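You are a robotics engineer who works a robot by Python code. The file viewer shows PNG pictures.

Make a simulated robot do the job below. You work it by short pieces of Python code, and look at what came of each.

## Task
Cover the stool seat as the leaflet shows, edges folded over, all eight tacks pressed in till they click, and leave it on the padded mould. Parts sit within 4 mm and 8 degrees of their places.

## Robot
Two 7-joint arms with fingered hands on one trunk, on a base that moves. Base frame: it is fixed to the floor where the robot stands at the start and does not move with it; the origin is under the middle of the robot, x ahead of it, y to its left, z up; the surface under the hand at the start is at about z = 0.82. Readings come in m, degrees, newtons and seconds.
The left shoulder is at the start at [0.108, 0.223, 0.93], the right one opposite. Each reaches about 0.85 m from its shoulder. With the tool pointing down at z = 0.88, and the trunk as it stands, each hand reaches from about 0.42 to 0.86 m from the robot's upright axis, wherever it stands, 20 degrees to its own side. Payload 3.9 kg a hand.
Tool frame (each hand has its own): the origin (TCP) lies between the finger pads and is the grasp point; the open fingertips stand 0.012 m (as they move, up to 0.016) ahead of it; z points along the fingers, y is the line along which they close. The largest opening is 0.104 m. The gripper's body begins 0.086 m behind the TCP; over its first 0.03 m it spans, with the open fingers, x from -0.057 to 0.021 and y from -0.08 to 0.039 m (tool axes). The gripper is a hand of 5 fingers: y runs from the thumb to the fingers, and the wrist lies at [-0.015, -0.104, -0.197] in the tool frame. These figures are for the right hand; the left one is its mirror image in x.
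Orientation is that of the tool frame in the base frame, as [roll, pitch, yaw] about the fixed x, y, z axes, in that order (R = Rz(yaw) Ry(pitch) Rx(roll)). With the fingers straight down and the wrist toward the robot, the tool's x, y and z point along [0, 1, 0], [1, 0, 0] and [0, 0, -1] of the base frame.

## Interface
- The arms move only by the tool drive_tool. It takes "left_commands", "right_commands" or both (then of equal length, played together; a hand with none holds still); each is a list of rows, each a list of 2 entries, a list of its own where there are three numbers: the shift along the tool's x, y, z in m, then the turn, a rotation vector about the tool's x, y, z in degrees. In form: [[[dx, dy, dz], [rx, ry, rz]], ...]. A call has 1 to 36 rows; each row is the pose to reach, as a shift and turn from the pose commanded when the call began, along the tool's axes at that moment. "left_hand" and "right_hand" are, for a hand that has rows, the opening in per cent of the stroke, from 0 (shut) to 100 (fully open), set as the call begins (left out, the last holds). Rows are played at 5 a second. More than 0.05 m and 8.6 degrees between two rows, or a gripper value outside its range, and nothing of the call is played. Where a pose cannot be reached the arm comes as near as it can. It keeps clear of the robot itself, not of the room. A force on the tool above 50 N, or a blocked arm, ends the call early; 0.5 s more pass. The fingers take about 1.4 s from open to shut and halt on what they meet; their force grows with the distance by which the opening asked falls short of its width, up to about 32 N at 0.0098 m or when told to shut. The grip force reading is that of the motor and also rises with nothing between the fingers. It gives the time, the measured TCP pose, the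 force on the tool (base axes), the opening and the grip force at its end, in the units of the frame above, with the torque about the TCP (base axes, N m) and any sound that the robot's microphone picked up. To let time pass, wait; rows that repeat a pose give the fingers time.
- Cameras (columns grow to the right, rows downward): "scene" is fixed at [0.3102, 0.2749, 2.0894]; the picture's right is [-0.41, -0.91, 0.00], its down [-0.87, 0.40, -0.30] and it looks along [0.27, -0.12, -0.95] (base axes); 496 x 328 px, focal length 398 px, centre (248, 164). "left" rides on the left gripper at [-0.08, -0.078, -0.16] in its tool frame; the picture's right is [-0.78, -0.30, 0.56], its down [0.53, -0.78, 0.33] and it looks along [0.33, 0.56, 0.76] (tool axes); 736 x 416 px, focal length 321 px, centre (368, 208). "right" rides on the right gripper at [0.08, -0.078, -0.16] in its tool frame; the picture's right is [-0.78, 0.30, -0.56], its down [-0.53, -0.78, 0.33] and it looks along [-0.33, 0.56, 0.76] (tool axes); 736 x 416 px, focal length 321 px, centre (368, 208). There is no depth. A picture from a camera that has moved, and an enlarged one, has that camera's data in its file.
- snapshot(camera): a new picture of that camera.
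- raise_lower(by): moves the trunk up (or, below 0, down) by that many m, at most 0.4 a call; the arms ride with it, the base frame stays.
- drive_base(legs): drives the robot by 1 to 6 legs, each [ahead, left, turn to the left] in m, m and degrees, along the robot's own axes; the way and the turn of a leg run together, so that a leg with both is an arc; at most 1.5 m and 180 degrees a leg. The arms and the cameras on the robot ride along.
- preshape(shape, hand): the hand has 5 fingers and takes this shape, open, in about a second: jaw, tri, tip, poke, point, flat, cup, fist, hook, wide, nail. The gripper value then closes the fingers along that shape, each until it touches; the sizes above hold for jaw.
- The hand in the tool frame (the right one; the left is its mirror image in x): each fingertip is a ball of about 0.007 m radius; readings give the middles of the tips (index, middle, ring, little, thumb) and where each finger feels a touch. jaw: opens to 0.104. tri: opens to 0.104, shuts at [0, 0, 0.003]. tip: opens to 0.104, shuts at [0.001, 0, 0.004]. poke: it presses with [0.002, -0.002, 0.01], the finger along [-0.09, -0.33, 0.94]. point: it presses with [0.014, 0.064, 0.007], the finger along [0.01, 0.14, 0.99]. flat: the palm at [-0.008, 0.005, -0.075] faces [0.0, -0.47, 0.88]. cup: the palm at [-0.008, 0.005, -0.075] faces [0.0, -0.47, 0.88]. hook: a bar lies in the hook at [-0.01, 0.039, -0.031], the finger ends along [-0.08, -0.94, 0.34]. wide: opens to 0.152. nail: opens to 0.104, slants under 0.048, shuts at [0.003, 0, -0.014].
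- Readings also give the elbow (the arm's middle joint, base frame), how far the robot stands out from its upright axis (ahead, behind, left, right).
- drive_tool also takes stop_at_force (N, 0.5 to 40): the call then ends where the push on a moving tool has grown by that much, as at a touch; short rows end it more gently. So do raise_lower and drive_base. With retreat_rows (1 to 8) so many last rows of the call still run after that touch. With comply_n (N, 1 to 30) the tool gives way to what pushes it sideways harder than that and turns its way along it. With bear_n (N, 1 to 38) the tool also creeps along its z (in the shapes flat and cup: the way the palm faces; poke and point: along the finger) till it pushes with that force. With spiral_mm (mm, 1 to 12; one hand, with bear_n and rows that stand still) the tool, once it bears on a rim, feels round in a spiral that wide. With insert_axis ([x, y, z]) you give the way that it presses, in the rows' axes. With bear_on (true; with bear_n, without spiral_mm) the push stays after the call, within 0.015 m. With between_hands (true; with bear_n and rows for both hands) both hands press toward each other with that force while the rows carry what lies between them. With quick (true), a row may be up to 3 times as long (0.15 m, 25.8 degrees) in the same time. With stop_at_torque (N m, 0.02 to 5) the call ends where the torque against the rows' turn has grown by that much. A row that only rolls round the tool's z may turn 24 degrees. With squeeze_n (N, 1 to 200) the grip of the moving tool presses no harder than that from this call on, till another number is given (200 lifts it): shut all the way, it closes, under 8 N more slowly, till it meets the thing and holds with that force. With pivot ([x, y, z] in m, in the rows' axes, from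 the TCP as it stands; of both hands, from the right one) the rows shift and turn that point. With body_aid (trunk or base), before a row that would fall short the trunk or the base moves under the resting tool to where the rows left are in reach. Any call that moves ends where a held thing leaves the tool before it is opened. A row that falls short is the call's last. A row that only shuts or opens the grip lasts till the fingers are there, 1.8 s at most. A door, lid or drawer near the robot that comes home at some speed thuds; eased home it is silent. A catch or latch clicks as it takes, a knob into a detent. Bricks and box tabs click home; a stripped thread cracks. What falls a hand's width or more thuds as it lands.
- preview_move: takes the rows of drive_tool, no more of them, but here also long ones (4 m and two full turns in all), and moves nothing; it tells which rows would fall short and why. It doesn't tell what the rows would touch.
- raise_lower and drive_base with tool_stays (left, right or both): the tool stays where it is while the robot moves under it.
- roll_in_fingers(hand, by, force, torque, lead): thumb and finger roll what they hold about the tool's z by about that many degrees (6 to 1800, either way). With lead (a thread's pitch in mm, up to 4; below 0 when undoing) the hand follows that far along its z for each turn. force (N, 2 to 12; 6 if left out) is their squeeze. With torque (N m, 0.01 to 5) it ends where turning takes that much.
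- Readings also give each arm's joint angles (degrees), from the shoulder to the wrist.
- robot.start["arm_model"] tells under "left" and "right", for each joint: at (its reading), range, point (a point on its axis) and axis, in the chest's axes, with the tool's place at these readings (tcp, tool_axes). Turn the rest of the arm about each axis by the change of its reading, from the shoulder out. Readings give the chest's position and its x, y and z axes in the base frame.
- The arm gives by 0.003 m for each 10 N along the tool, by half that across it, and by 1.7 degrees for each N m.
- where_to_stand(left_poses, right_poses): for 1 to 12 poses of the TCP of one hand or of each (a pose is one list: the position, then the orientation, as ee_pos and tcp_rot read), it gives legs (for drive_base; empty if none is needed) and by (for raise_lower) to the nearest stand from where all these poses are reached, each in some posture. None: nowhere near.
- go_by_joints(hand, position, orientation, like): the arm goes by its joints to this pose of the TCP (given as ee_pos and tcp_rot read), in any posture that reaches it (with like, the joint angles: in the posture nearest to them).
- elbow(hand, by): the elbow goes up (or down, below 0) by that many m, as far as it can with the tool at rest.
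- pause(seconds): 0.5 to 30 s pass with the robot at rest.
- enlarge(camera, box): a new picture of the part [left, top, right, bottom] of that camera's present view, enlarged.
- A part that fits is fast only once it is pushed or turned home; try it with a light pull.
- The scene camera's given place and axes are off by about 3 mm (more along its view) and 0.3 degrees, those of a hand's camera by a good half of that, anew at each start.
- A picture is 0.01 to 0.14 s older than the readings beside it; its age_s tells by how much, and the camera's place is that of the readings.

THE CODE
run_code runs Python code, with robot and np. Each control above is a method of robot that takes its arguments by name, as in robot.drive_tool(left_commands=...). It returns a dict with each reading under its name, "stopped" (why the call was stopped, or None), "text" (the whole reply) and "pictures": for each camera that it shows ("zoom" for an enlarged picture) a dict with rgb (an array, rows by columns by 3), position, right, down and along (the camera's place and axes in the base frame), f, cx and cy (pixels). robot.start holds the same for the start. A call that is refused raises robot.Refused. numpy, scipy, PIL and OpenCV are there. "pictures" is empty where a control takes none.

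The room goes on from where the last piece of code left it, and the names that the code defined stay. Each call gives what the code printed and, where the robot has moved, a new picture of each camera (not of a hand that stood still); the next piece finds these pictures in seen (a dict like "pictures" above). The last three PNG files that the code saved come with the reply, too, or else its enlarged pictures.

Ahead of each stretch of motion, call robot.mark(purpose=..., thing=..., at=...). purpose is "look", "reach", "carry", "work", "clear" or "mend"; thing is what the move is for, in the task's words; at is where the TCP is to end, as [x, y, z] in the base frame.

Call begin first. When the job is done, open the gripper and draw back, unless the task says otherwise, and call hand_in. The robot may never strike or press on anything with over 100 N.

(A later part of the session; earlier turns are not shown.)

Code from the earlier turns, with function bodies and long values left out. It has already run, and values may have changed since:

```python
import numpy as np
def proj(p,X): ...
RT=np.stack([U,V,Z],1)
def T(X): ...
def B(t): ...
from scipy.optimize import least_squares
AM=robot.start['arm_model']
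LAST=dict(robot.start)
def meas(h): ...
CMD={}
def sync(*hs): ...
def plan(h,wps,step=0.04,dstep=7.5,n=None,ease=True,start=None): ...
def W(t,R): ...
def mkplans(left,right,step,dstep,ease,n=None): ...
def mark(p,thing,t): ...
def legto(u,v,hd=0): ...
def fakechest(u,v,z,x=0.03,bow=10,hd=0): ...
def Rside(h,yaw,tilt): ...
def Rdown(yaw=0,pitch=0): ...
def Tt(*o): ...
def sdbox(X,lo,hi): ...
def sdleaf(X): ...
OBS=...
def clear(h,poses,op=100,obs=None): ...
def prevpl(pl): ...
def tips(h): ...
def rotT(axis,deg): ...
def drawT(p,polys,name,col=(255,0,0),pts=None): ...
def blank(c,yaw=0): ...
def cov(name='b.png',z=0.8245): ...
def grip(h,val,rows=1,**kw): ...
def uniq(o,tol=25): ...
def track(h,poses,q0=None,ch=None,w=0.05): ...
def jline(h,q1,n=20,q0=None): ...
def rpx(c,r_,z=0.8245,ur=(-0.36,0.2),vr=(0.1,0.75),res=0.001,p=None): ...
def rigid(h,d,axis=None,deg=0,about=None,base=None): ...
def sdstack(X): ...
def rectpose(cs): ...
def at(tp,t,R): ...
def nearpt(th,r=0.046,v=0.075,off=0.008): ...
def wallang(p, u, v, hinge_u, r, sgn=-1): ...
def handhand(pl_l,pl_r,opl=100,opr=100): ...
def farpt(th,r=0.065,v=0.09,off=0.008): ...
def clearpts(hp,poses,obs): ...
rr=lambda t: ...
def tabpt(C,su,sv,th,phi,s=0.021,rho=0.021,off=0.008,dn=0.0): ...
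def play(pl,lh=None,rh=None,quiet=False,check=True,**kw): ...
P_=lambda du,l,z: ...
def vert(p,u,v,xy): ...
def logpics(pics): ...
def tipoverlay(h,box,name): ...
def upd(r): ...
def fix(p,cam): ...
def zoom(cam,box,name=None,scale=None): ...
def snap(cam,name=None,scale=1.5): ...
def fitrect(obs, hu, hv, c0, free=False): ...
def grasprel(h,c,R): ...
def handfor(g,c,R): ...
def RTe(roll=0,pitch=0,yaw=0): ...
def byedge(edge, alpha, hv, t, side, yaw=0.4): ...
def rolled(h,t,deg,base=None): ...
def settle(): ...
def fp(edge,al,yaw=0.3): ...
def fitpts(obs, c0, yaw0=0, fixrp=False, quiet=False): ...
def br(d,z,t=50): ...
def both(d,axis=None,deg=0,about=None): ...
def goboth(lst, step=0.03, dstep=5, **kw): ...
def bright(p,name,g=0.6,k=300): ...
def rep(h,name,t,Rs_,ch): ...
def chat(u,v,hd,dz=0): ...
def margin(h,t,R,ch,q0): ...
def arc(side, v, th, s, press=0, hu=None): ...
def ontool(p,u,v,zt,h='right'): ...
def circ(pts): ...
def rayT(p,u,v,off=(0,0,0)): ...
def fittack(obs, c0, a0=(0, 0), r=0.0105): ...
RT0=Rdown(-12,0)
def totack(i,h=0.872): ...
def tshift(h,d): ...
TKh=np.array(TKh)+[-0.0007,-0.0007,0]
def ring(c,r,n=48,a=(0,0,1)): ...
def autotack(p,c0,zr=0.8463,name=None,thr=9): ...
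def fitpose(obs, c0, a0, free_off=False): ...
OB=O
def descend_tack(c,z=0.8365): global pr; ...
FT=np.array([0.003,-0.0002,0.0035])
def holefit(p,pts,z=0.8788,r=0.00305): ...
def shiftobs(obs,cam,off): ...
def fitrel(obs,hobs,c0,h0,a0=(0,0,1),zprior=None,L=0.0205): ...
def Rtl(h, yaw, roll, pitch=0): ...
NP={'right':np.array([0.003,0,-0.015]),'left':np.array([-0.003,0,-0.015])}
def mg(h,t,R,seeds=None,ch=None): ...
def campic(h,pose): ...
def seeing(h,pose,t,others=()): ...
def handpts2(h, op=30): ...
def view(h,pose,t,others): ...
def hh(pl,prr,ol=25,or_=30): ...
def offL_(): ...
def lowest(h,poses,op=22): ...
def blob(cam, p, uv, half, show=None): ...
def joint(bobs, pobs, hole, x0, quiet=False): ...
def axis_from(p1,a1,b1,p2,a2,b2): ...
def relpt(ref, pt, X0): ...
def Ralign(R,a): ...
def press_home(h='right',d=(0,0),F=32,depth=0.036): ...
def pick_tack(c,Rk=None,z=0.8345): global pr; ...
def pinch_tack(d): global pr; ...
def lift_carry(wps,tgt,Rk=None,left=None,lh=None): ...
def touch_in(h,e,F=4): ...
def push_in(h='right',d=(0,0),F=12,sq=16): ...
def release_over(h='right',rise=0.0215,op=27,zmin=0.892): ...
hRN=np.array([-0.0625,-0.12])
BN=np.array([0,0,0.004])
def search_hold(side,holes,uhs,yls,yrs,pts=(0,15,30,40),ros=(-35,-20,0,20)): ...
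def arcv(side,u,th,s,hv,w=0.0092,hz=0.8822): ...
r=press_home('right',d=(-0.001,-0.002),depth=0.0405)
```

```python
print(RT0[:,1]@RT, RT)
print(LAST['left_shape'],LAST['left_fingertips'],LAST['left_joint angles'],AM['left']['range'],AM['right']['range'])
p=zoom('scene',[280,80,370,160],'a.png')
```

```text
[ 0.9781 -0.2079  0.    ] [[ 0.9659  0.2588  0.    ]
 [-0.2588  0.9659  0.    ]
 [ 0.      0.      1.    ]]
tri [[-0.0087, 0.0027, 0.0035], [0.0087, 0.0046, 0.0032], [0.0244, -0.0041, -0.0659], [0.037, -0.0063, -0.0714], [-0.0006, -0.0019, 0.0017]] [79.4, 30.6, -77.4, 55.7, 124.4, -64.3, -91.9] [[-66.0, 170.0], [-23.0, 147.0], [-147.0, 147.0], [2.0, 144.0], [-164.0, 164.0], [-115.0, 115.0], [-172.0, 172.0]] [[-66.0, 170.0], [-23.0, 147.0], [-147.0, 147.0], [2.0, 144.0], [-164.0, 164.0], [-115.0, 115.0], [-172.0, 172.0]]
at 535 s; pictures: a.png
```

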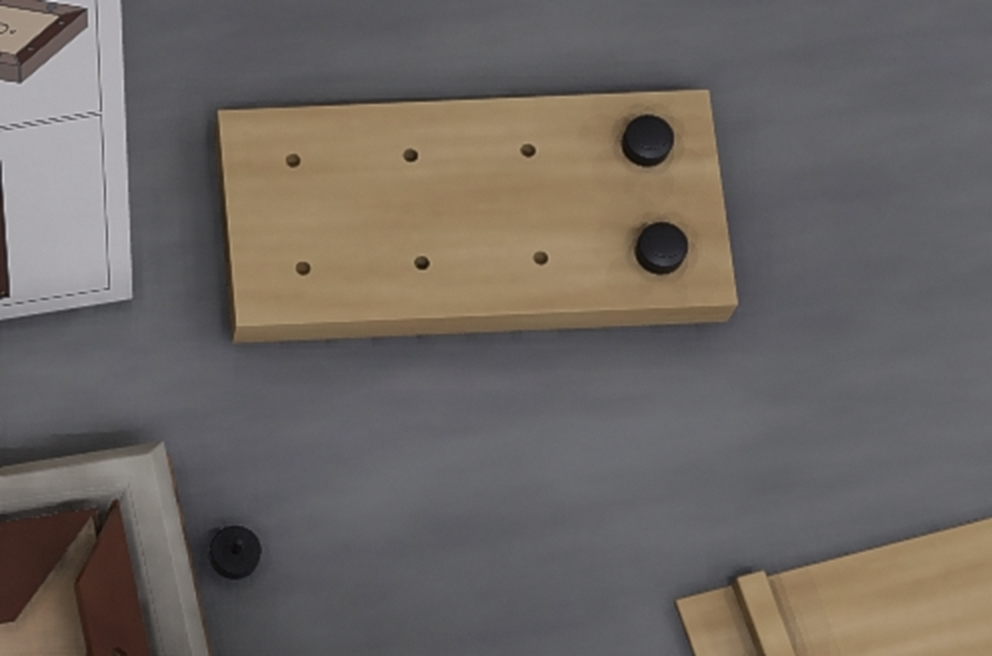

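```python
sync()
Rk7=Rdown(-32,0)
print(mg('right',[*TKh[7][:2],0.85],Rk7), mg('right',[*TKh[3][:2],0.85],Rk7), mg('right',[*TKh[3][:2],0.85],RT0))
RhR=Rtl('left',-75,0,15)
NP['left']=BN
print([mg('left',t,RhR) for t in ([0.082,-0.14,0.92],[0.082,-0.118,0.892])])
for th in (25,40,60,80,90): print(th,arcv(-1,0.082,th,0.025,-0.1425))
tR=T(CMD['right'][0]);tL=T(CMD['left'][0])
wr=[W(tR+[0.001,-0.004,0.03],CMD['right'][1]),W([-0.03,0.02,0.955],Rdown(8,0)),W([0.06,-0.22,0.96],Rdown(-15,0)),W([0.19,-0.375,0.915],Rk7),W([TKh[7][0]-0.0003,TKh[7][1],0.872],Rk7)]
wl=[W(tL+[0,-0.002,0.02],CMD['left'][1]),at(BN,[0.08,0.05,0.945],Rtl('left',-82,-10,13)),at(BN,[0.082,-0.09,0.947],RhR),at(BN,[0.082,-0.134,0.928],RhR)]
pl=mkplans(wl,wr,0.04,7.5,True)
print(len(pl['left']));handhand(pl['left'],pl['right'],10,27);clear('right',pl['right'],27);clear('left',pl['left'],0);prevpl(pl)
```

```text
36(q5) 42(q5) 43(q7)
['25(q2)', '27(q2)']
25 [ 0.082  -0.1403  0.9087]
40 [ 0.082  -0.1335  0.9073]
60 [ 0.082  -0.1254  0.9027]
80 [ 0.082  -0.1195  0.8956]
90 [ 0.082  -0.1175  0.8914]
19
hand-hand (0.0359, 0, [-0.01, 0.028, -0.08], [-0.042, 0.04, -0.067])
right 19 {'table': (0.037, 18, [0.002, 0.021, 0.004]), 'mould': (0.0264, 0, [0.002, 0.021, 0.004]), 'leaflet': (0.1544, 18, [0.085, -0.085, -0.17]), 'stack': (0.0461, 14, [0.0, -0.021, 0.003]), 'box': (-0.0256, 0, [0.002, 0.021, 0.004])}
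left 19 {'table': (0.0695, 0, [-0.0, -0.007, 0.003]), 'mould': (0.0225, 0, [-0.0, -0.007, 0.003]), 'leaflet': (0.1716, 0, [-0.0, -0.007, 0.003]), 'stack': (0.1903, 18, [-0.005, 0.029, -0.027]), 'box': (-0.0295, 0, [-0.0, -0.007, 0.003])}
every row is in reach
at 535 s; pictures: scene
```

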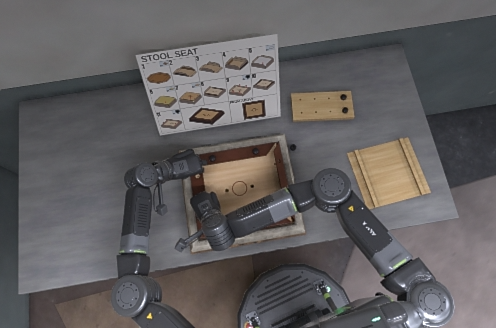

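```python
mark('reach','tack',[TKh[7][0],TKh[7][1],0.872])
r=play(pl,rh=27)
pr=zoom('right',[305,240,385,300],None); c,n,e=autotack(pr,TKh[7],name='a.png')
p=snap('left','b.png')
```

```text
t=539.5 stopped: None
  left T [ 0.0829 -0.1325  0.9309] dcmd [ 1.1  0.5 -1. ] 0.3deg F [-1.3  0.1 -0.4] M [ 0.01 -0.01 -0.02] w 0.0002 g 10.3 q [ 84   6 -84  56 119 -53 -54]
  right T [ 0.2128 -0.3947  0.8714] dcmd [-4.   1.2 -0.6] 0.3deg F [ 0.1 -0.3 -0.4] M [-0.03  0.02  0.06] w 0.0278 g 0.1 q [  83   50  -88   76 -132   73  -99]
  > left joints allow a turn about the tool's z of: [20.0, -30.0]
  > right joints allow a turn about the tool's z of: [60.0, -50.0]
tack [ 0.2165 -0.396 ] n 90 med mm 0.1
at 540 s; pictures: scene, right, left, a.png, b.png
```

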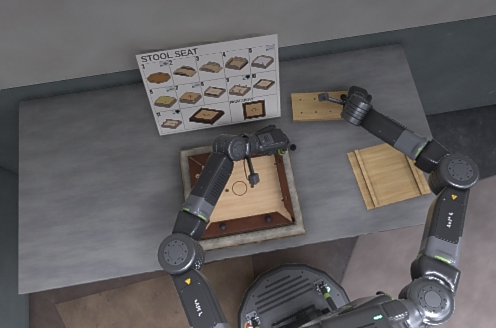

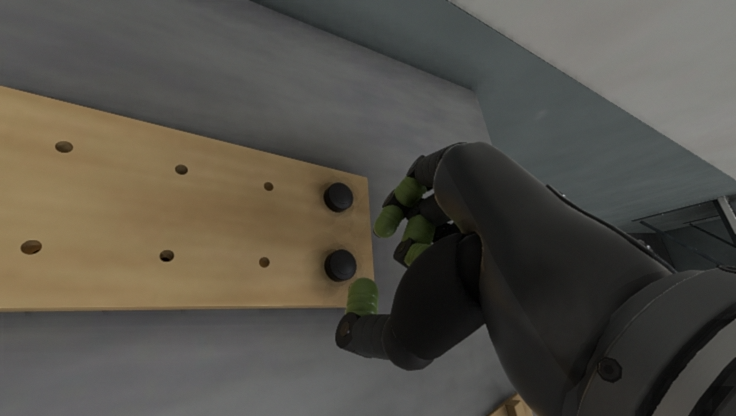

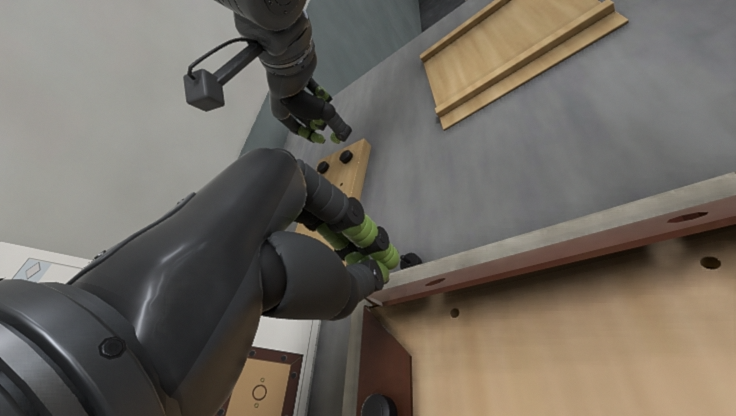

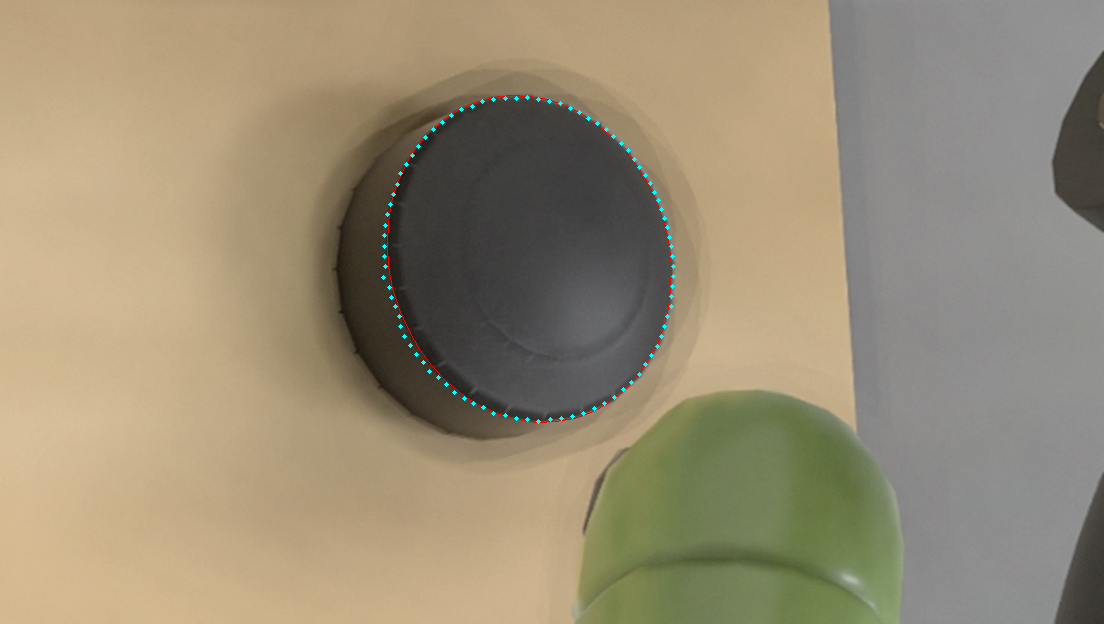

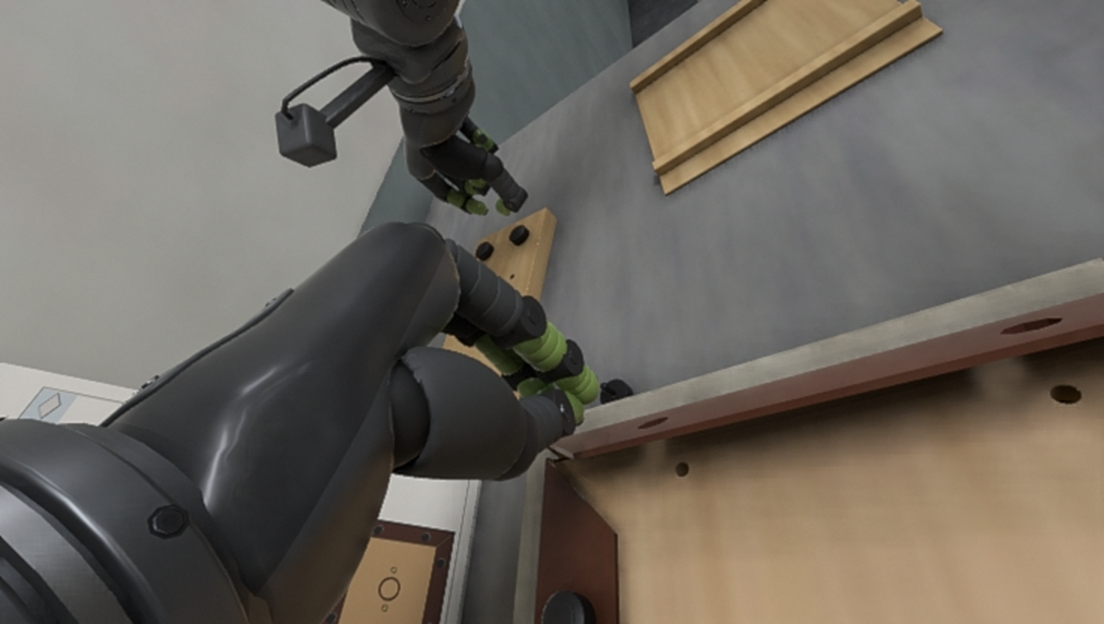

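```python
sync('left')
mark('work','cover',[0.082,-0.118,0.895])
wl=[at(BN,[0.082,-0.135,0.921],RhR),at(BN,[0.082,-0.134,0.913],RhR)]+[at(BN,arcv(-1,0.082,th,0.0255,-0.1425),RhR) for th in (44,58,70,80,86,90)]
r=play({'left':wl},stop_at_force=6)
print(tips('left')[[0,1,4]],r.get('left_touch'))
p=snap('left','b.png')
mark('reach','tack',[c[0],c[1],0.834])
c,d=pick_tack(c,Rk7);print(d)
```

```text
t=542.0 stopped: None
  left T [ 0.0811 -0.1176  0.8963] dcmd [-0.7 -1.6  1. ] 0.4deg F [-0.6 -1.3  1.4] M [0.   0.02 0.01] w 0.0002 g 10.0 q [ 81   8 -84  56 120 -51 -58]
  > left joints allow a turn about the tool's z of: [20.0, -30.0]
[[ 0.073  -0.124   0.8942]
 [ 0.0905 -0.1194  0.8952]
 [ 0.0816 -0.1176  0.8939]] None
tack [ 0.2172 -0.3962] n 90 med mm 0.13
in tool [ 0.0027 -0.0013 -0.0121] None None
[ 0.     -0.0006  0.    ]
at 544 s; pictures: scene, right, left, b.png
```

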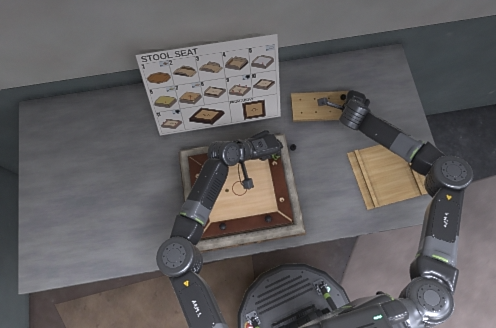

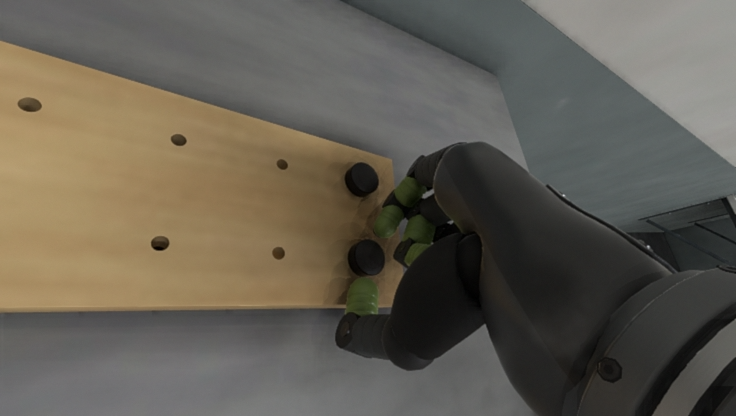

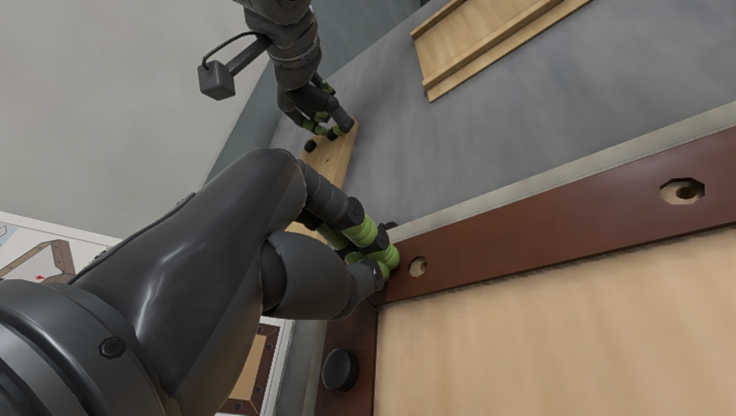

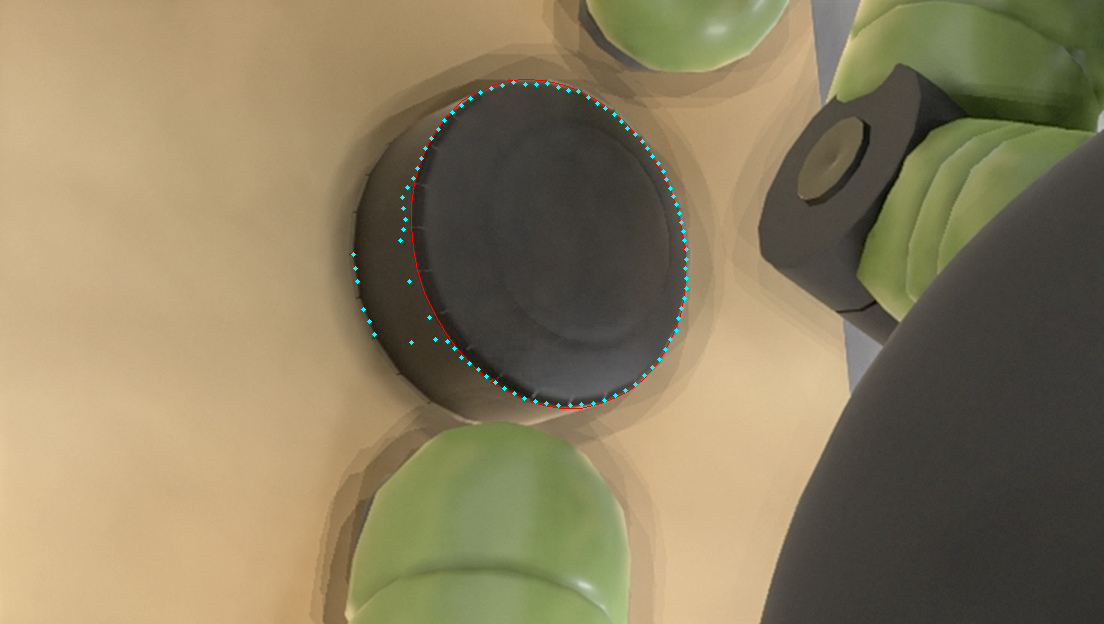

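```python
pinch_tack(d)
RN4=Rdown(5,0)
tgt=[*hRN,0.893]
pL=meas('left')
for y in (0,5,10,15,20): print(y,hh(pL,at(FT,[*hRN,0.882],Rdown(y,0)),0,25), view('left',pL,[*hRN,0.883],[('right',at(FT,[*hRN,0.889],Rdown(y,0)),22)]))
NP['right']=FT
print([mg('right',[*hRN,0.885],Rdown(y,0)) for y in (0,5,10,15,20)])
```

```text
t=545.4 stopped: None
  right T [ 0.2175 -0.4002  0.8304] dcmd [ 1.2 -1.3 -0.8] 0.4deg F [-0.4  0.4  4.7] M [-0.01 -0.05 -0.01] w 0.0228 g 0.0 q [  79   49  -89   72 -134   68  -98]
  > left_mean force: [-0.01, -0.3, 1.38]
  > right_mean force: [-0.55, -0.08, 4.71]
  > right_touch: [[0.0059, 0.0139, -0.0063], -, -, -, [0.0017, -0.0193, -0.008]]
  > right joints allow a turn about the tool's z of: [60.0, -50.0]
[[ 0.2345 -0.4074  0.8444]
 [ 0.2024 -0.3881  0.8456]]
t=546.8 stopped: None
  right T [ 0.2172 -0.4005  0.8308] dcmd [-0.3 -0.3  0.4] 0.1deg F [-0.4 -0.7  2.5] M [ 0.03 -0.04  0.  ] w 0.0162 g 9.2 q [  79   49  -89   72 -134   68  -98]
  > left_mean force: [-0.41, -0.27, 1.9]
  > right_mean force: [0.04, -0.59, 3.12]
  > right_touch: [[0.0043, 0.012, -0.0109], -, -, -, [0.0042, -0.011, -0.0131]]
  > right joints allow a turn about the tool's z of: [60.0, -50.0]
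[0.0034, 0.0148, -0.0137] [0.0023, -0.0168, -0.0156] [[ 0.2315 -0.4054  0.8446]
 [ 0.2041 -0.3896  0.8463]]
0 0.06011127167162582 (array([685.2179, 186.9876]), np.float64(0.17879124918701222), np.float64(69.24299259973131), np.float64(55.75494123186195), np.float64(0.010855706427564431))
5 0.06824570699581362 (array([685.2179, 186.9876]), np.float64(0.17879124918701222), np.float64(69.24299259973131), np.float64(55.75494123186195), np.float64(0.010457830091194997))
10 0.07039348136976868 (array([685.2179, 186.9876]), np.float64(0.17879124918701222), np.float64(69.24299259973131), np.float64(55.75494123186195), np.float64(0.010024339653338446))
15 0.06939789138808433 (array([685.2179, 186.9876]), np.float64(0.17879124918701222), np.float64(69.24299259973131), np.float64(55.75494123186195), np.float64(0.009560967024600842))
20 0.06638622715322098 (array([685.2179, 186.9876]), np.float64(0.17879124918701222), np.float64(69.24299259973131), np.float64(55.75494123186195), np.float64(0.009074735406714295))
['20(q4)', '19(q4)', '18(q4)', '18(q4)', '18(q4)']
at 547 s; pictures: scene, right, a.png
```

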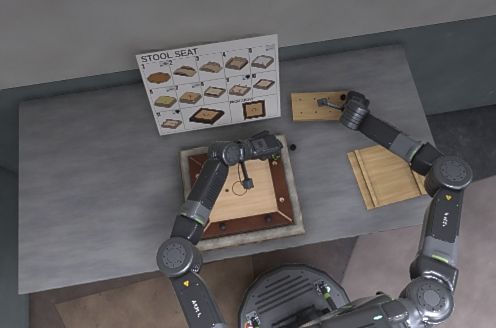

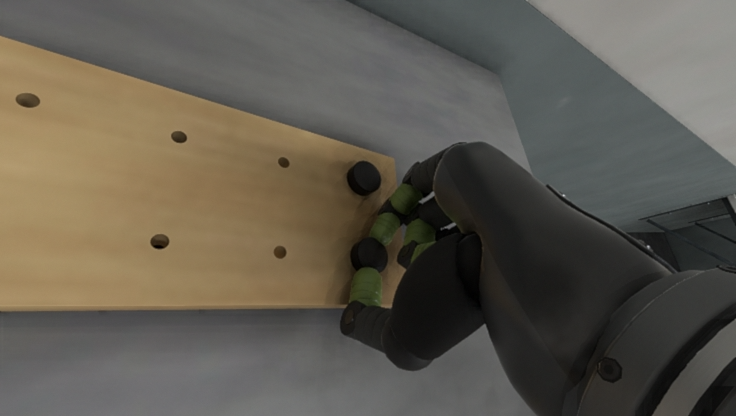

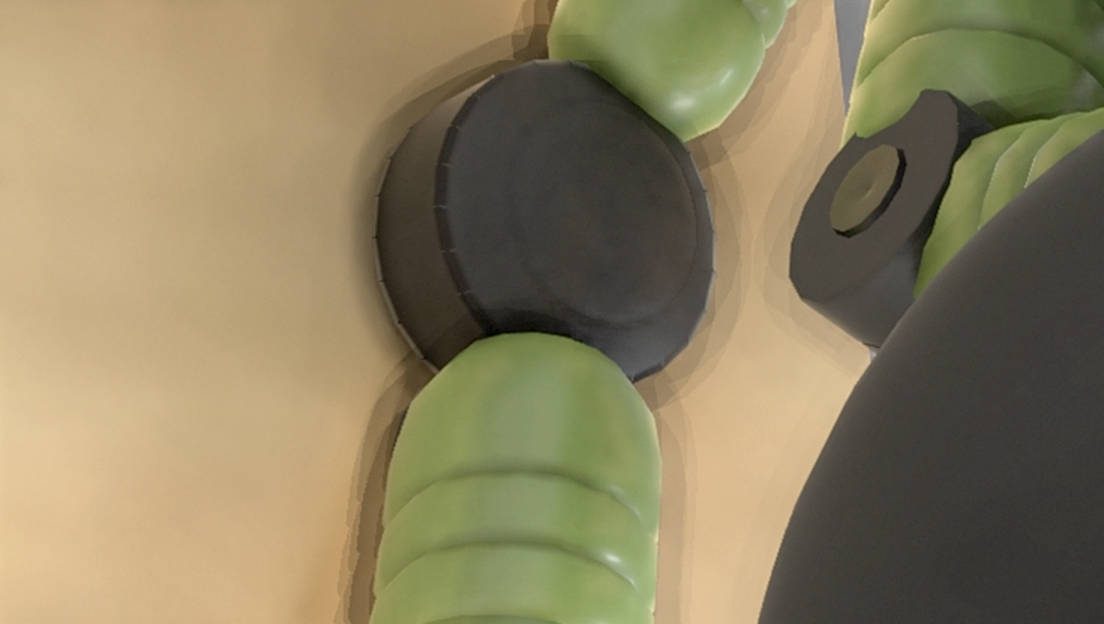

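```python
RN4=Rdown(10,0)
sync();t0=T(CMD['right'][0])
wr=[W([0.10,-0.34,0.935],Rdown(-20,0)),W([-0.03,-0.22,0.942],Rdown(0,0)),at(FT,[hRN[0],hRN[1]-0.008,0.918],RN4),at(FT,[*hRN,0.894],RN4)]
st=(CMD['right'][0]+[0,0,0.028],CMD['right'][1])
p=plan('right',[W([t0[0]-0.02,t0[1]+0.012,0.895],Rk7)]+wr,0.04,7.5,start=st)
print(len(p),min(hh(CMD['left'],q,0,25) for q in p))
if min(hh(CMD['left'],q,0,25) for q in p)>0.04:
    ok=lift_carry(wr,[*hRN,0.897],Rk7);print(ok)
    pr=zoom('right',[335,235,405,285],None);bright(pr,'a.png',0.7,330)
    q=proj(campic('left',meas('left')),B([*hRN,0.895]));print(q)
    bx=[int(q[0])-45,int(q[1])-38,int(q[0])+45,int(q[1])+38];bx[2]=min(bx[2],736)
    pq=zoom('left',bx,None);bright(pq,'b.png',0.7,330)
```

```text
14 0.06192335741813408
gap 0.0316 8.5 [0.0043, 0.0103, -0.0141] [0.0046, -0.0102, -0.0134]
right 8 {'table': (0.0424, 0, [0.002, 0.02, 0.004]), 'mould': (0.1034, 7, [0.0, -0.02, 0.003]), 'leaflet': (0.163, 0, [0.085, -0.085, -0.17]), 'stack': (0.0315, 2, [0.0, -0.02, 0.003]), 'box': (0.1116, 7, [0.0, -0.02, 0.003])}
hand-hand (0.0619, 12, [-0.085, -0.085, -0.17], [0.003, 0.018, -0.088])
t=552.4 stopped: None
  right T [-0.0609 -0.1218  0.8985] dcmd [0.9 1.1 1. ] 0.3deg F [-0.3  0.3  1.1] M [-0.01 -0.01  0.01] w 0.0156 g 9.1 q [  84   34  -91  127 -137   94  -83]
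  > right_touch: [[0.0043, 0.0099, -0.0124], -, -, -, [0.0037, -0.0106, -0.0134]]
  > right joints allow a turn about the tool's z of: [280.0, -60.0]
[0.0034, 0.0148, -0.0137] [0.0023, -0.0168, -0.0156]
True
[677.8931 167.1905]
at 552 s; pictures: scene, right, a.png, b.png
```

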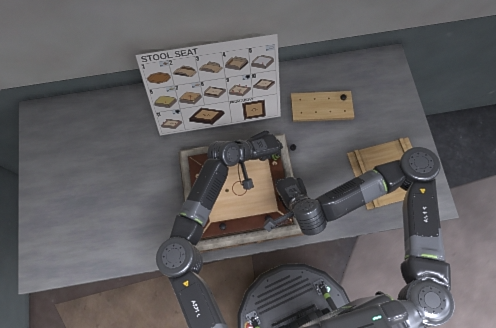

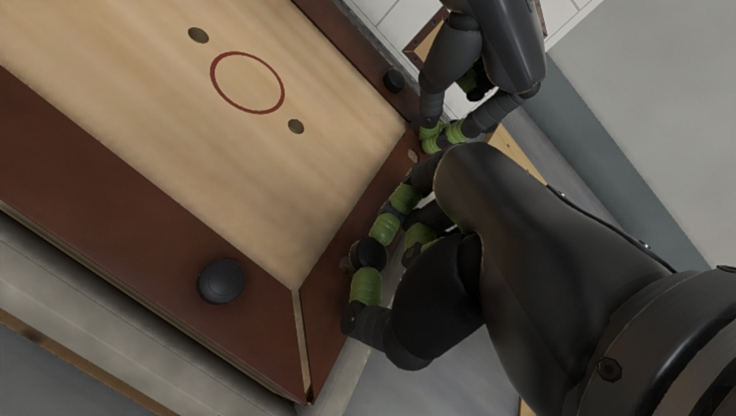

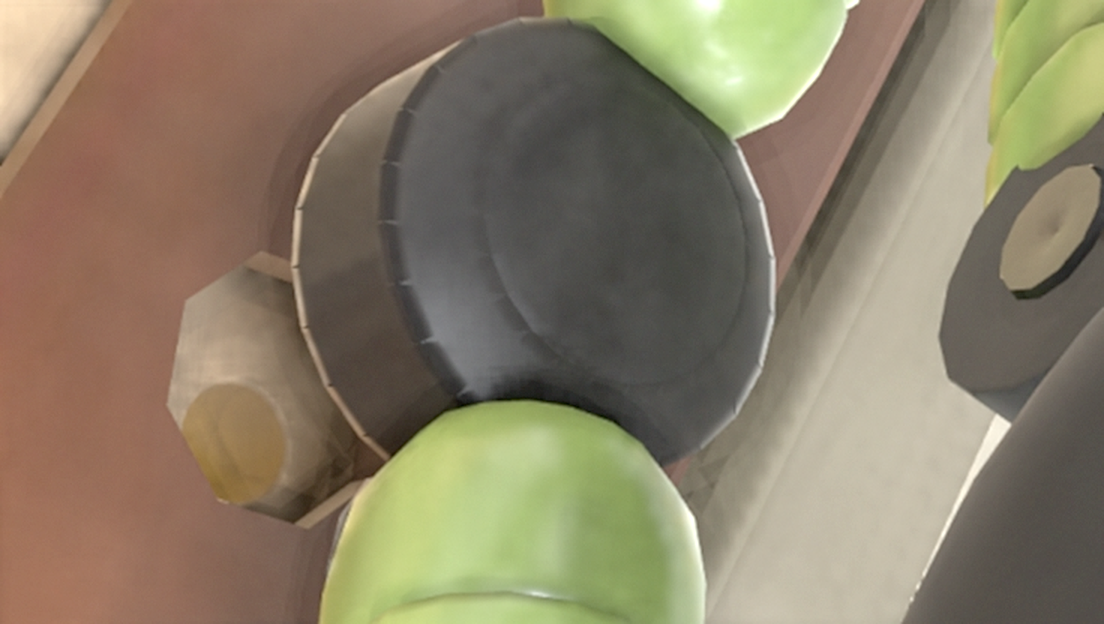

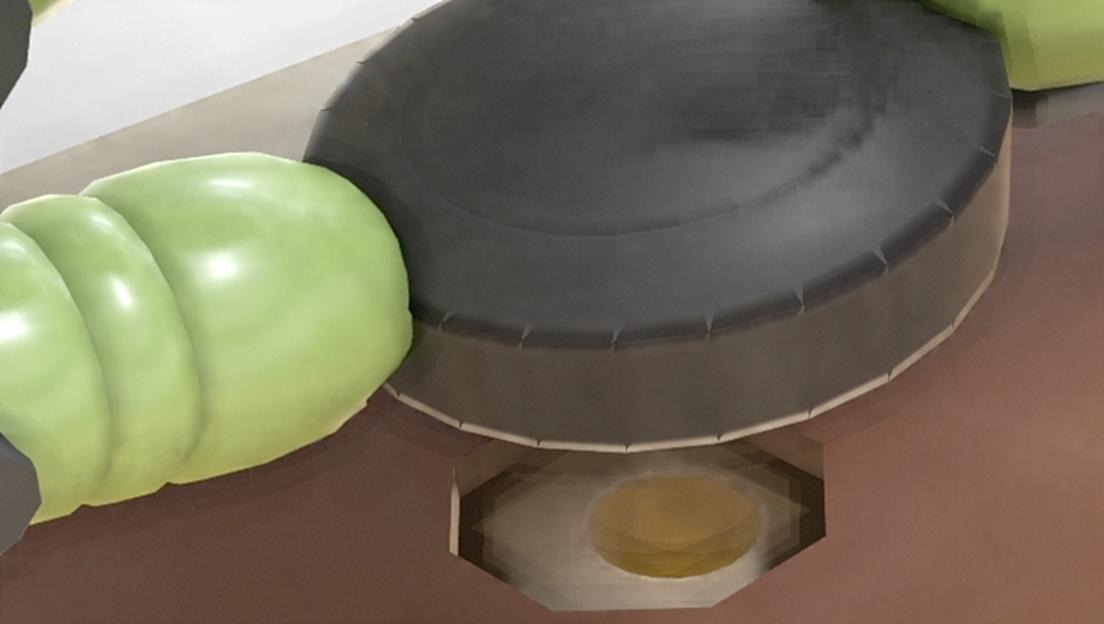

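```python
pq=zoom('left',[625,108,736,208],None);bright(pq,'b.png',0.7,330);print(pq['rgb'].shape)
```

```text
(624, 1104, 3)
at 552 s; pictures: b.png
```

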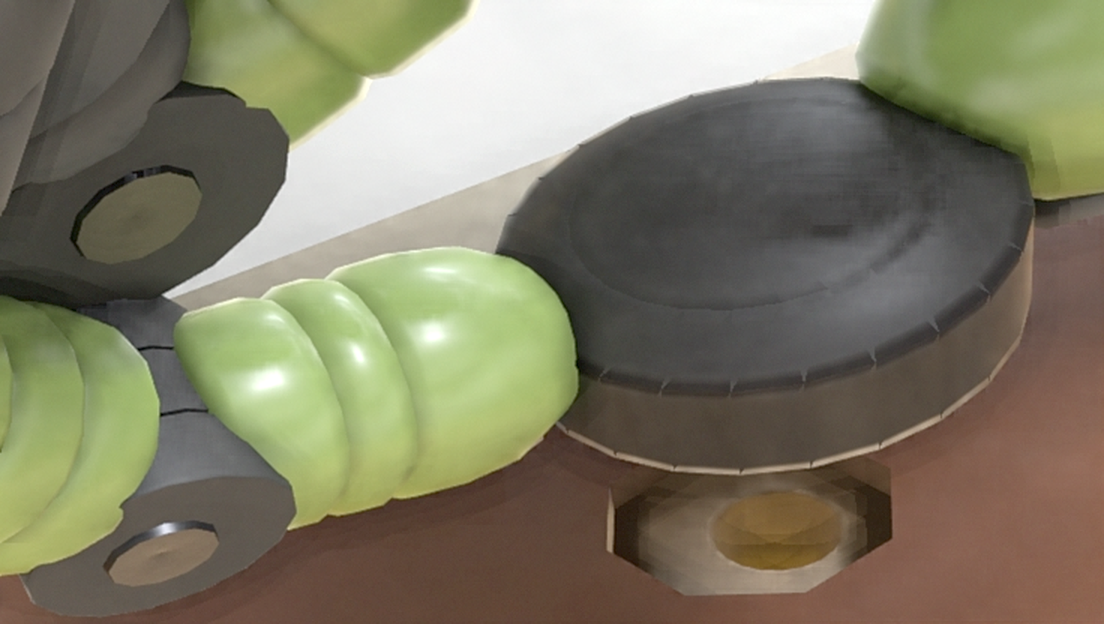

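```python
obs=OB('r',pr,[(380,222),(384,163),(402,108),(433,65),(476,34),(522,17),(567,18),(757,193),(775,259),(773,317),(760,366),(736,412),(703,443),(391,284),(415,344),(455,400)],0,0.0105)\
+OB('r',pr,[(342,112),(312,156),(295,208),(291,266),(300,328),(325,391),(360,440)],0.0075,0.0105)\
+OB('l',pq,[(510,214),(538,179),(579,145),(631,116),(690,96),(755,82),(820,78),(1032,205),(1022,250),(990,293),(940,336),(876,367),(805,388),(731,396),(660,394),(600,381)],0,0.0105)\
+OB('l',pq,[(565,430),(614,457),(674,471),(741,474),(811,468),(880,448),(942,418),(990,381),(1021,338)],0.0075,0.0105)
hobs=OB('r',pr,[(185,410),(200,391),(228,383),(258,391),(280,420),(287,452),(277,485),(250,501)],0,0.00305)+OB('l',pq,[(712,537),(730,508),(775,491),(820,499),(843,528),(825,557),(775,570),(730,560)],0,0.00305)
tz=T(meas('right')[0])[2]
c,a,h3,ft=fitrel(obs,hobs,[*hRN,tz+0.0165],hRN,zprior=tz+0.0165)
c_,a_,h3_,ft_=fitrel(obs,hobs,[*hRN,tz+0.0165],hRN)
```

```text
rim [-0.063  -0.1155  0.9146] axis [0.032 0.023 0.999] tilt 2.3 off [-1.1  2.2  1.2] hole [-0.0645 -0.118   0.8812] rms 0.07 
FOOT-HOLE mm [ 0.9  2.  12.9]
rim [-0.0629 -0.1155  0.9145] axis [0.032 0.024 0.999] tilt 2.3 off [-1.1  2.2  1.1] hole [-0.0645 -0.1181  0.881 ] rms 0.07 
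FOOT-HOLE mm [ 0.9  2.  13. ]
at 552 s; pictures: none, as the robot has not moved
```

```python
e=touch_in('right',ft-h3)
pr=zoom('right',[335,235,405,285],None);bright(pr,'a.png',0.7,330)
pq=zoom('left',[625,128,736,228],None);bright(pq,'b.png',0.7,330)
```

```text
t=554.4 stopped: stopped in row 7 (right hand): the force on the tool changed by as much as was asked; the commanded pose now lies on the row's line, as far along as the tool got
  right T [-0.0602 -0.122   0.8852] dcmd [1.5 1.9 3.6] 0.0deg F [ 0.5 -0.3  0.8] M [ 0.01  0.   -0.03] w 0.0157 g 9.3 q [  83   35  -93  127 -139   93  -83]
  > right_touch: [[0.0042, 0.009, -0.0108], -, -, -, [0.0044, -0.0112, -0.0139]]
  > right joints allow a turn about the tool's z of: [280.0, -70.0]
  > stopped in row 7 (right hand): the force on the tool changed by as much as was asked; the commanded pose now lies on the row's line, as far along as the tool got
moved [  0.6572  -0.1345 -13.3   ] foot-hole now [ 1.5171  1.9082 -0.3575] [0.0034, 0.0148, -0.0137] [0.0023, -0.0168, -0.0156]
at 554 s; pictures: scene, right, a.png, b.png
```

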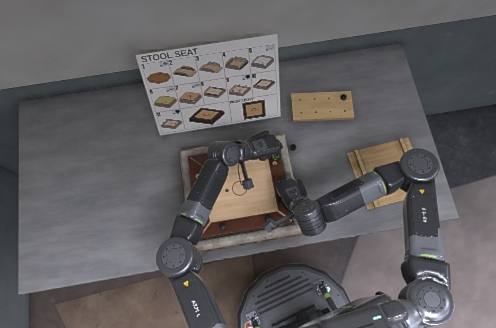

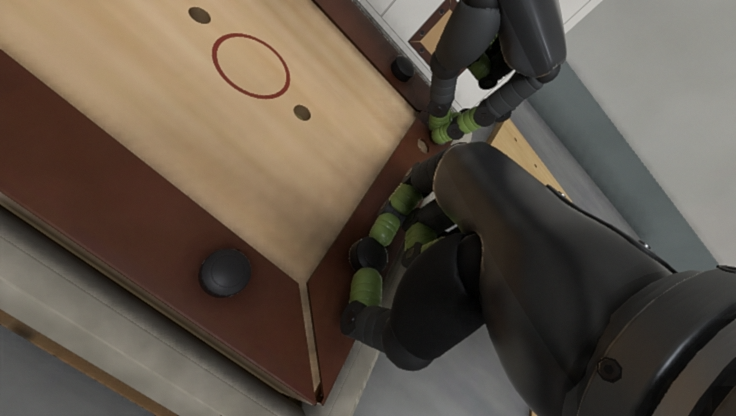

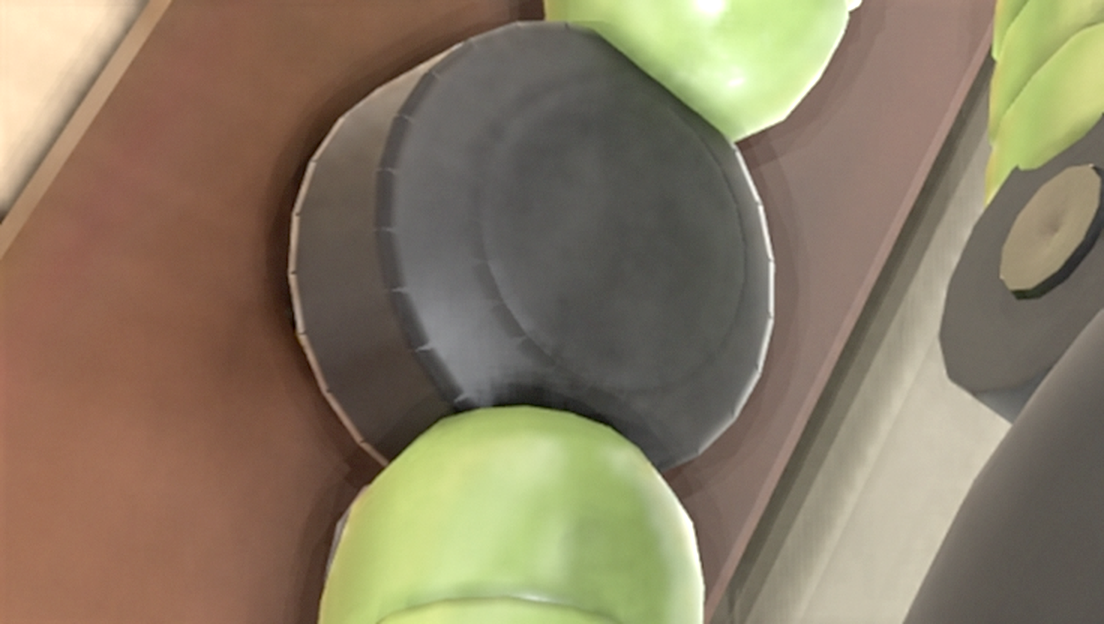

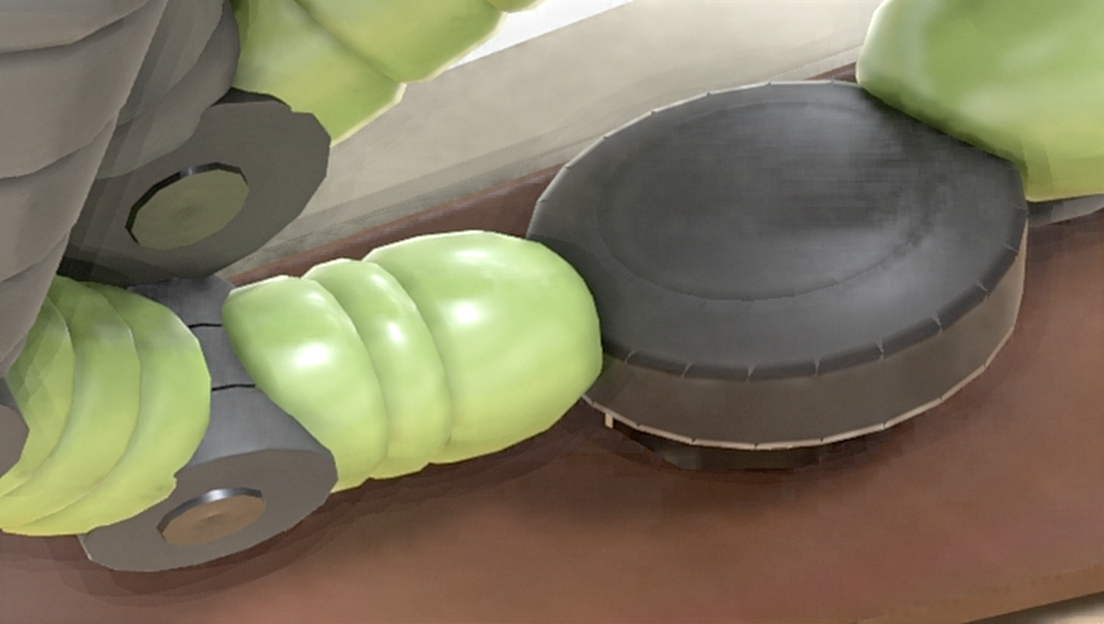

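```python
obs=OB('r',pr,[(376,229),(379,169),(398,114),(428,70),(471,39),(517,22),(566,22),(757,199),(774,264),(772,319),(759,370),(735,417),(701,450),(388,291),(413,351),(452,405)],0,0.0105)\
+OB('r',pr,[(339,119),(309,161),(292,213),(288,273),(297,335),(323,396),(358,446)],0.0075,0.0105)\
+OB('l',pq,[(538,203),(564,167),(603,136),(651,112),(708,93),(770,83),(831,81),(1027,203),(1016,247),(986,290),(940,328),(882,358),(816,375),(748,382),(683,377),(625,363)],0,0.0105)\
+OB('l',pq,[(590,405),(636,432),(692,446),(756,450),(821,445),(884,429),(942,403),(986,368),(1014,327)],0.0075,0.0105)
tz=T(meas('right')[0])[2]
c,a,h3,ft=fitrel(obs,hobs,[*hRN,tz+0.0165],hRN,zprior=tz+0.0165)
```

```text
rim [-0.0629 -0.1171  0.902 ] axis [0.033 0.024 0.999] tilt 2.3 off [-0.3  2.4  1.8] hole [-0.0641 -0.1184  0.8806] rms 0.1 
FOOT-HOLE mm [0.4 0.8 1. ]
at 554 s; pictures: none, as the robot has not moved
```

```python
lo=[o for o in obs if o[0]=='l'];lh_=[o for o in hobs if o[0]=='l']
def lonly(lo,lh_,zc,zh,a):
    t=np.linspace(0,2*np.pi,360,endpoint=False);cs,sn=np.cos(t),np.sin(t)
    def res(o,d,c,a,rad):
        f1=np.cross(a,[0,1,0]);f1/=np.linalg.norm(f1);f2=np.cross(a,f1)
        X=c+rad*(np.outer(cs,f1)+np.outer(sn,f2))-o;i=np.linalg.norm(np.cross(X,d),axis=1).argmin()
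        q=X[i]-(X[i]@d)*d;n=np.cross(X[(i+1)%360]-X[i-1],d);n/=np.linalg.norm(n);return q@n*1000
    s=least_squares(lambda x:[res(o,d,np.r_[x/1000,zc]-h*a,a,rad) for _,o,d,h,rad in lo],c[:2]*1000)
    s2=least_squares(lambda x:[res(o,d,np.r_[x/1000,zh],np.array([0,0,1.]),rad) for _,o,d,h,rad in lh_],h3[:2]*1000)
    return s.x-20.5*a[:2]-s2.x,np.sqrt((s.fun**2).mean())
for dz in (-1,-0.4,0,0.5,1): print(dz,lonly(lo,lh_,0.879+0.0205+dz/1000,0.879,a))
```

```text
-1 (array([-0.1047, -0.1866]), np.float64(0.14223553972682212))
-0.4 (array([0.0441, 0.2049]), np.float64(0.10721583697333038))
0 (array([0.1432, 0.4658]), np.float64(0.08735021524109852))
0.5 (array([0.2671, 0.7921]), np.float64(0.0707164947349691))
1 (array([0.391 , 1.1183]), np.float64(0.06942033029465104))
at 554 s; pictures: none, as the robot has not moved
```

```python
push_in(d=(-0.0006,-0.0003))
pr=zoom('right',[335,235,405,285],None);bright(pr,'a.png',0.7,330)
pq=zoom('left',[625,128,736,228],None);bright(pq,'b.png',0.7,330)
```

```text
t=556.1 stopped: None
  right T [-0.0608 -0.123   0.8781] dcmd [ 0.1 -0.8 -7.1] 0.5deg F [ 1.7 -0.4  8.1] M [ 0.07 -0.01  0.  ] w 0.0156 g 16.3 q [  82   35  -94  127 -141   92  -82]
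  > left_mean force: [0.23, -0.54, 1.61]
  > right_mean force: [0.68, -1.75, 8.58]
  > right_touch: [[0.0051, 0.0092, -0.0123], -, -, -, [0.0042, -0.0096, -0.0153]]
  > right joints allow a turn about the tool's z of: [280.0, -70.0]
moved [-0.5398 -1.0764 -7.1   ] [0.0044, 0.014, -0.0142] [0.0032, -0.0149, -0.0168]
at 556 s; pictures: scene, right, a.png, b.png
```

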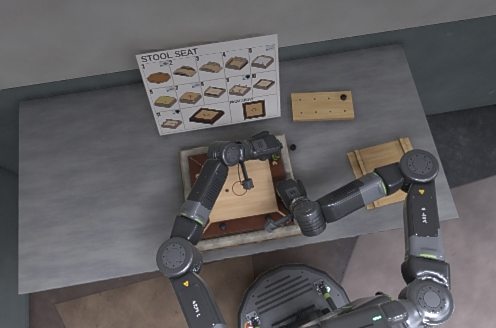

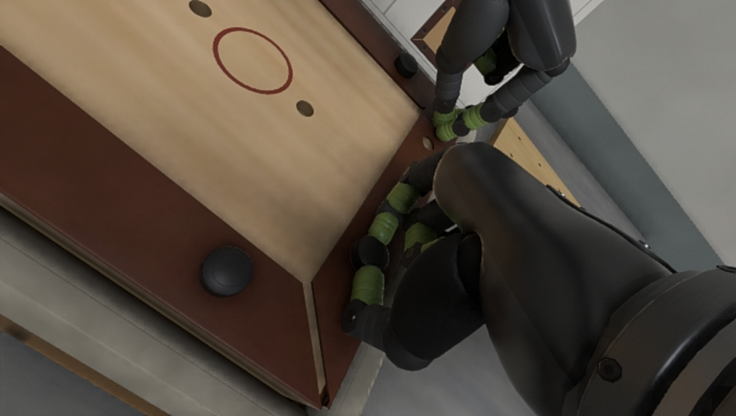

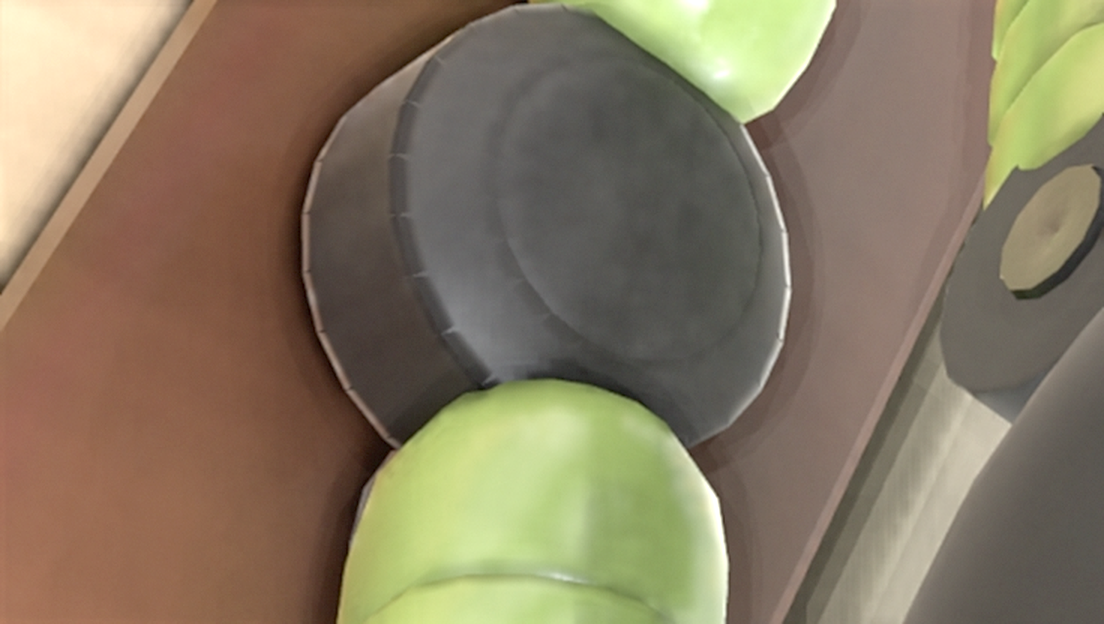

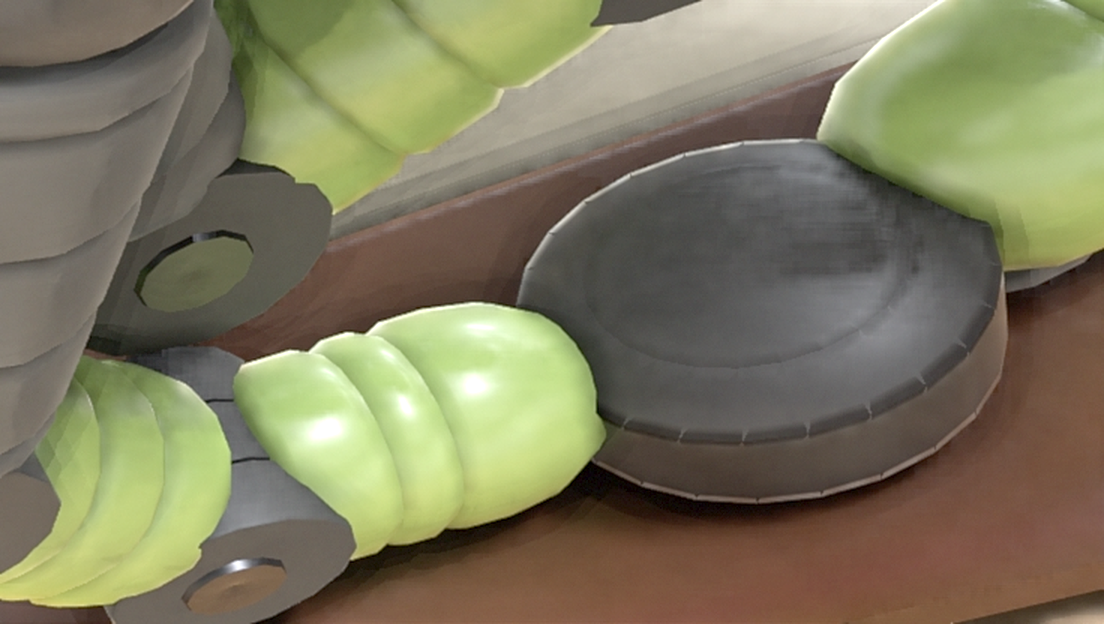

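```python
dd=release_over();print(dd)
print(tips('right')[[0,4]])
pr=zoom('right',[325,230,415,300],None);bright(pr,'a.png',0.7,330)
pq=zoom('left',[625,118,736,218],None);bright(pq,'b.png',0.7,330)
```

```text
t=557.4 stopped: None
  right T [-0.0615 -0.1232  0.8974] dcmd [-0.7 -0.2 -2.2] 0.5deg F [-1.1  0.3 -0.4] M [-0.02 -0.01 -0.02] w 0.0276 g 0.0 q [  84   35  -92  128 -137   93  -83]
  > right joints allow a turn about the tool's z of: [280.0, -60.0]
[0.0037, 0.0052, -0.0131] [0.0027, -0.0069, -0.015] None
[ 0.0007  0.0002 -0.0193]
[[-0.0575 -0.1201  0.9106]
 [-0.0693 -0.1232  0.9126]]
at 559 s; pictures: scene, right, a.png, b.png
```

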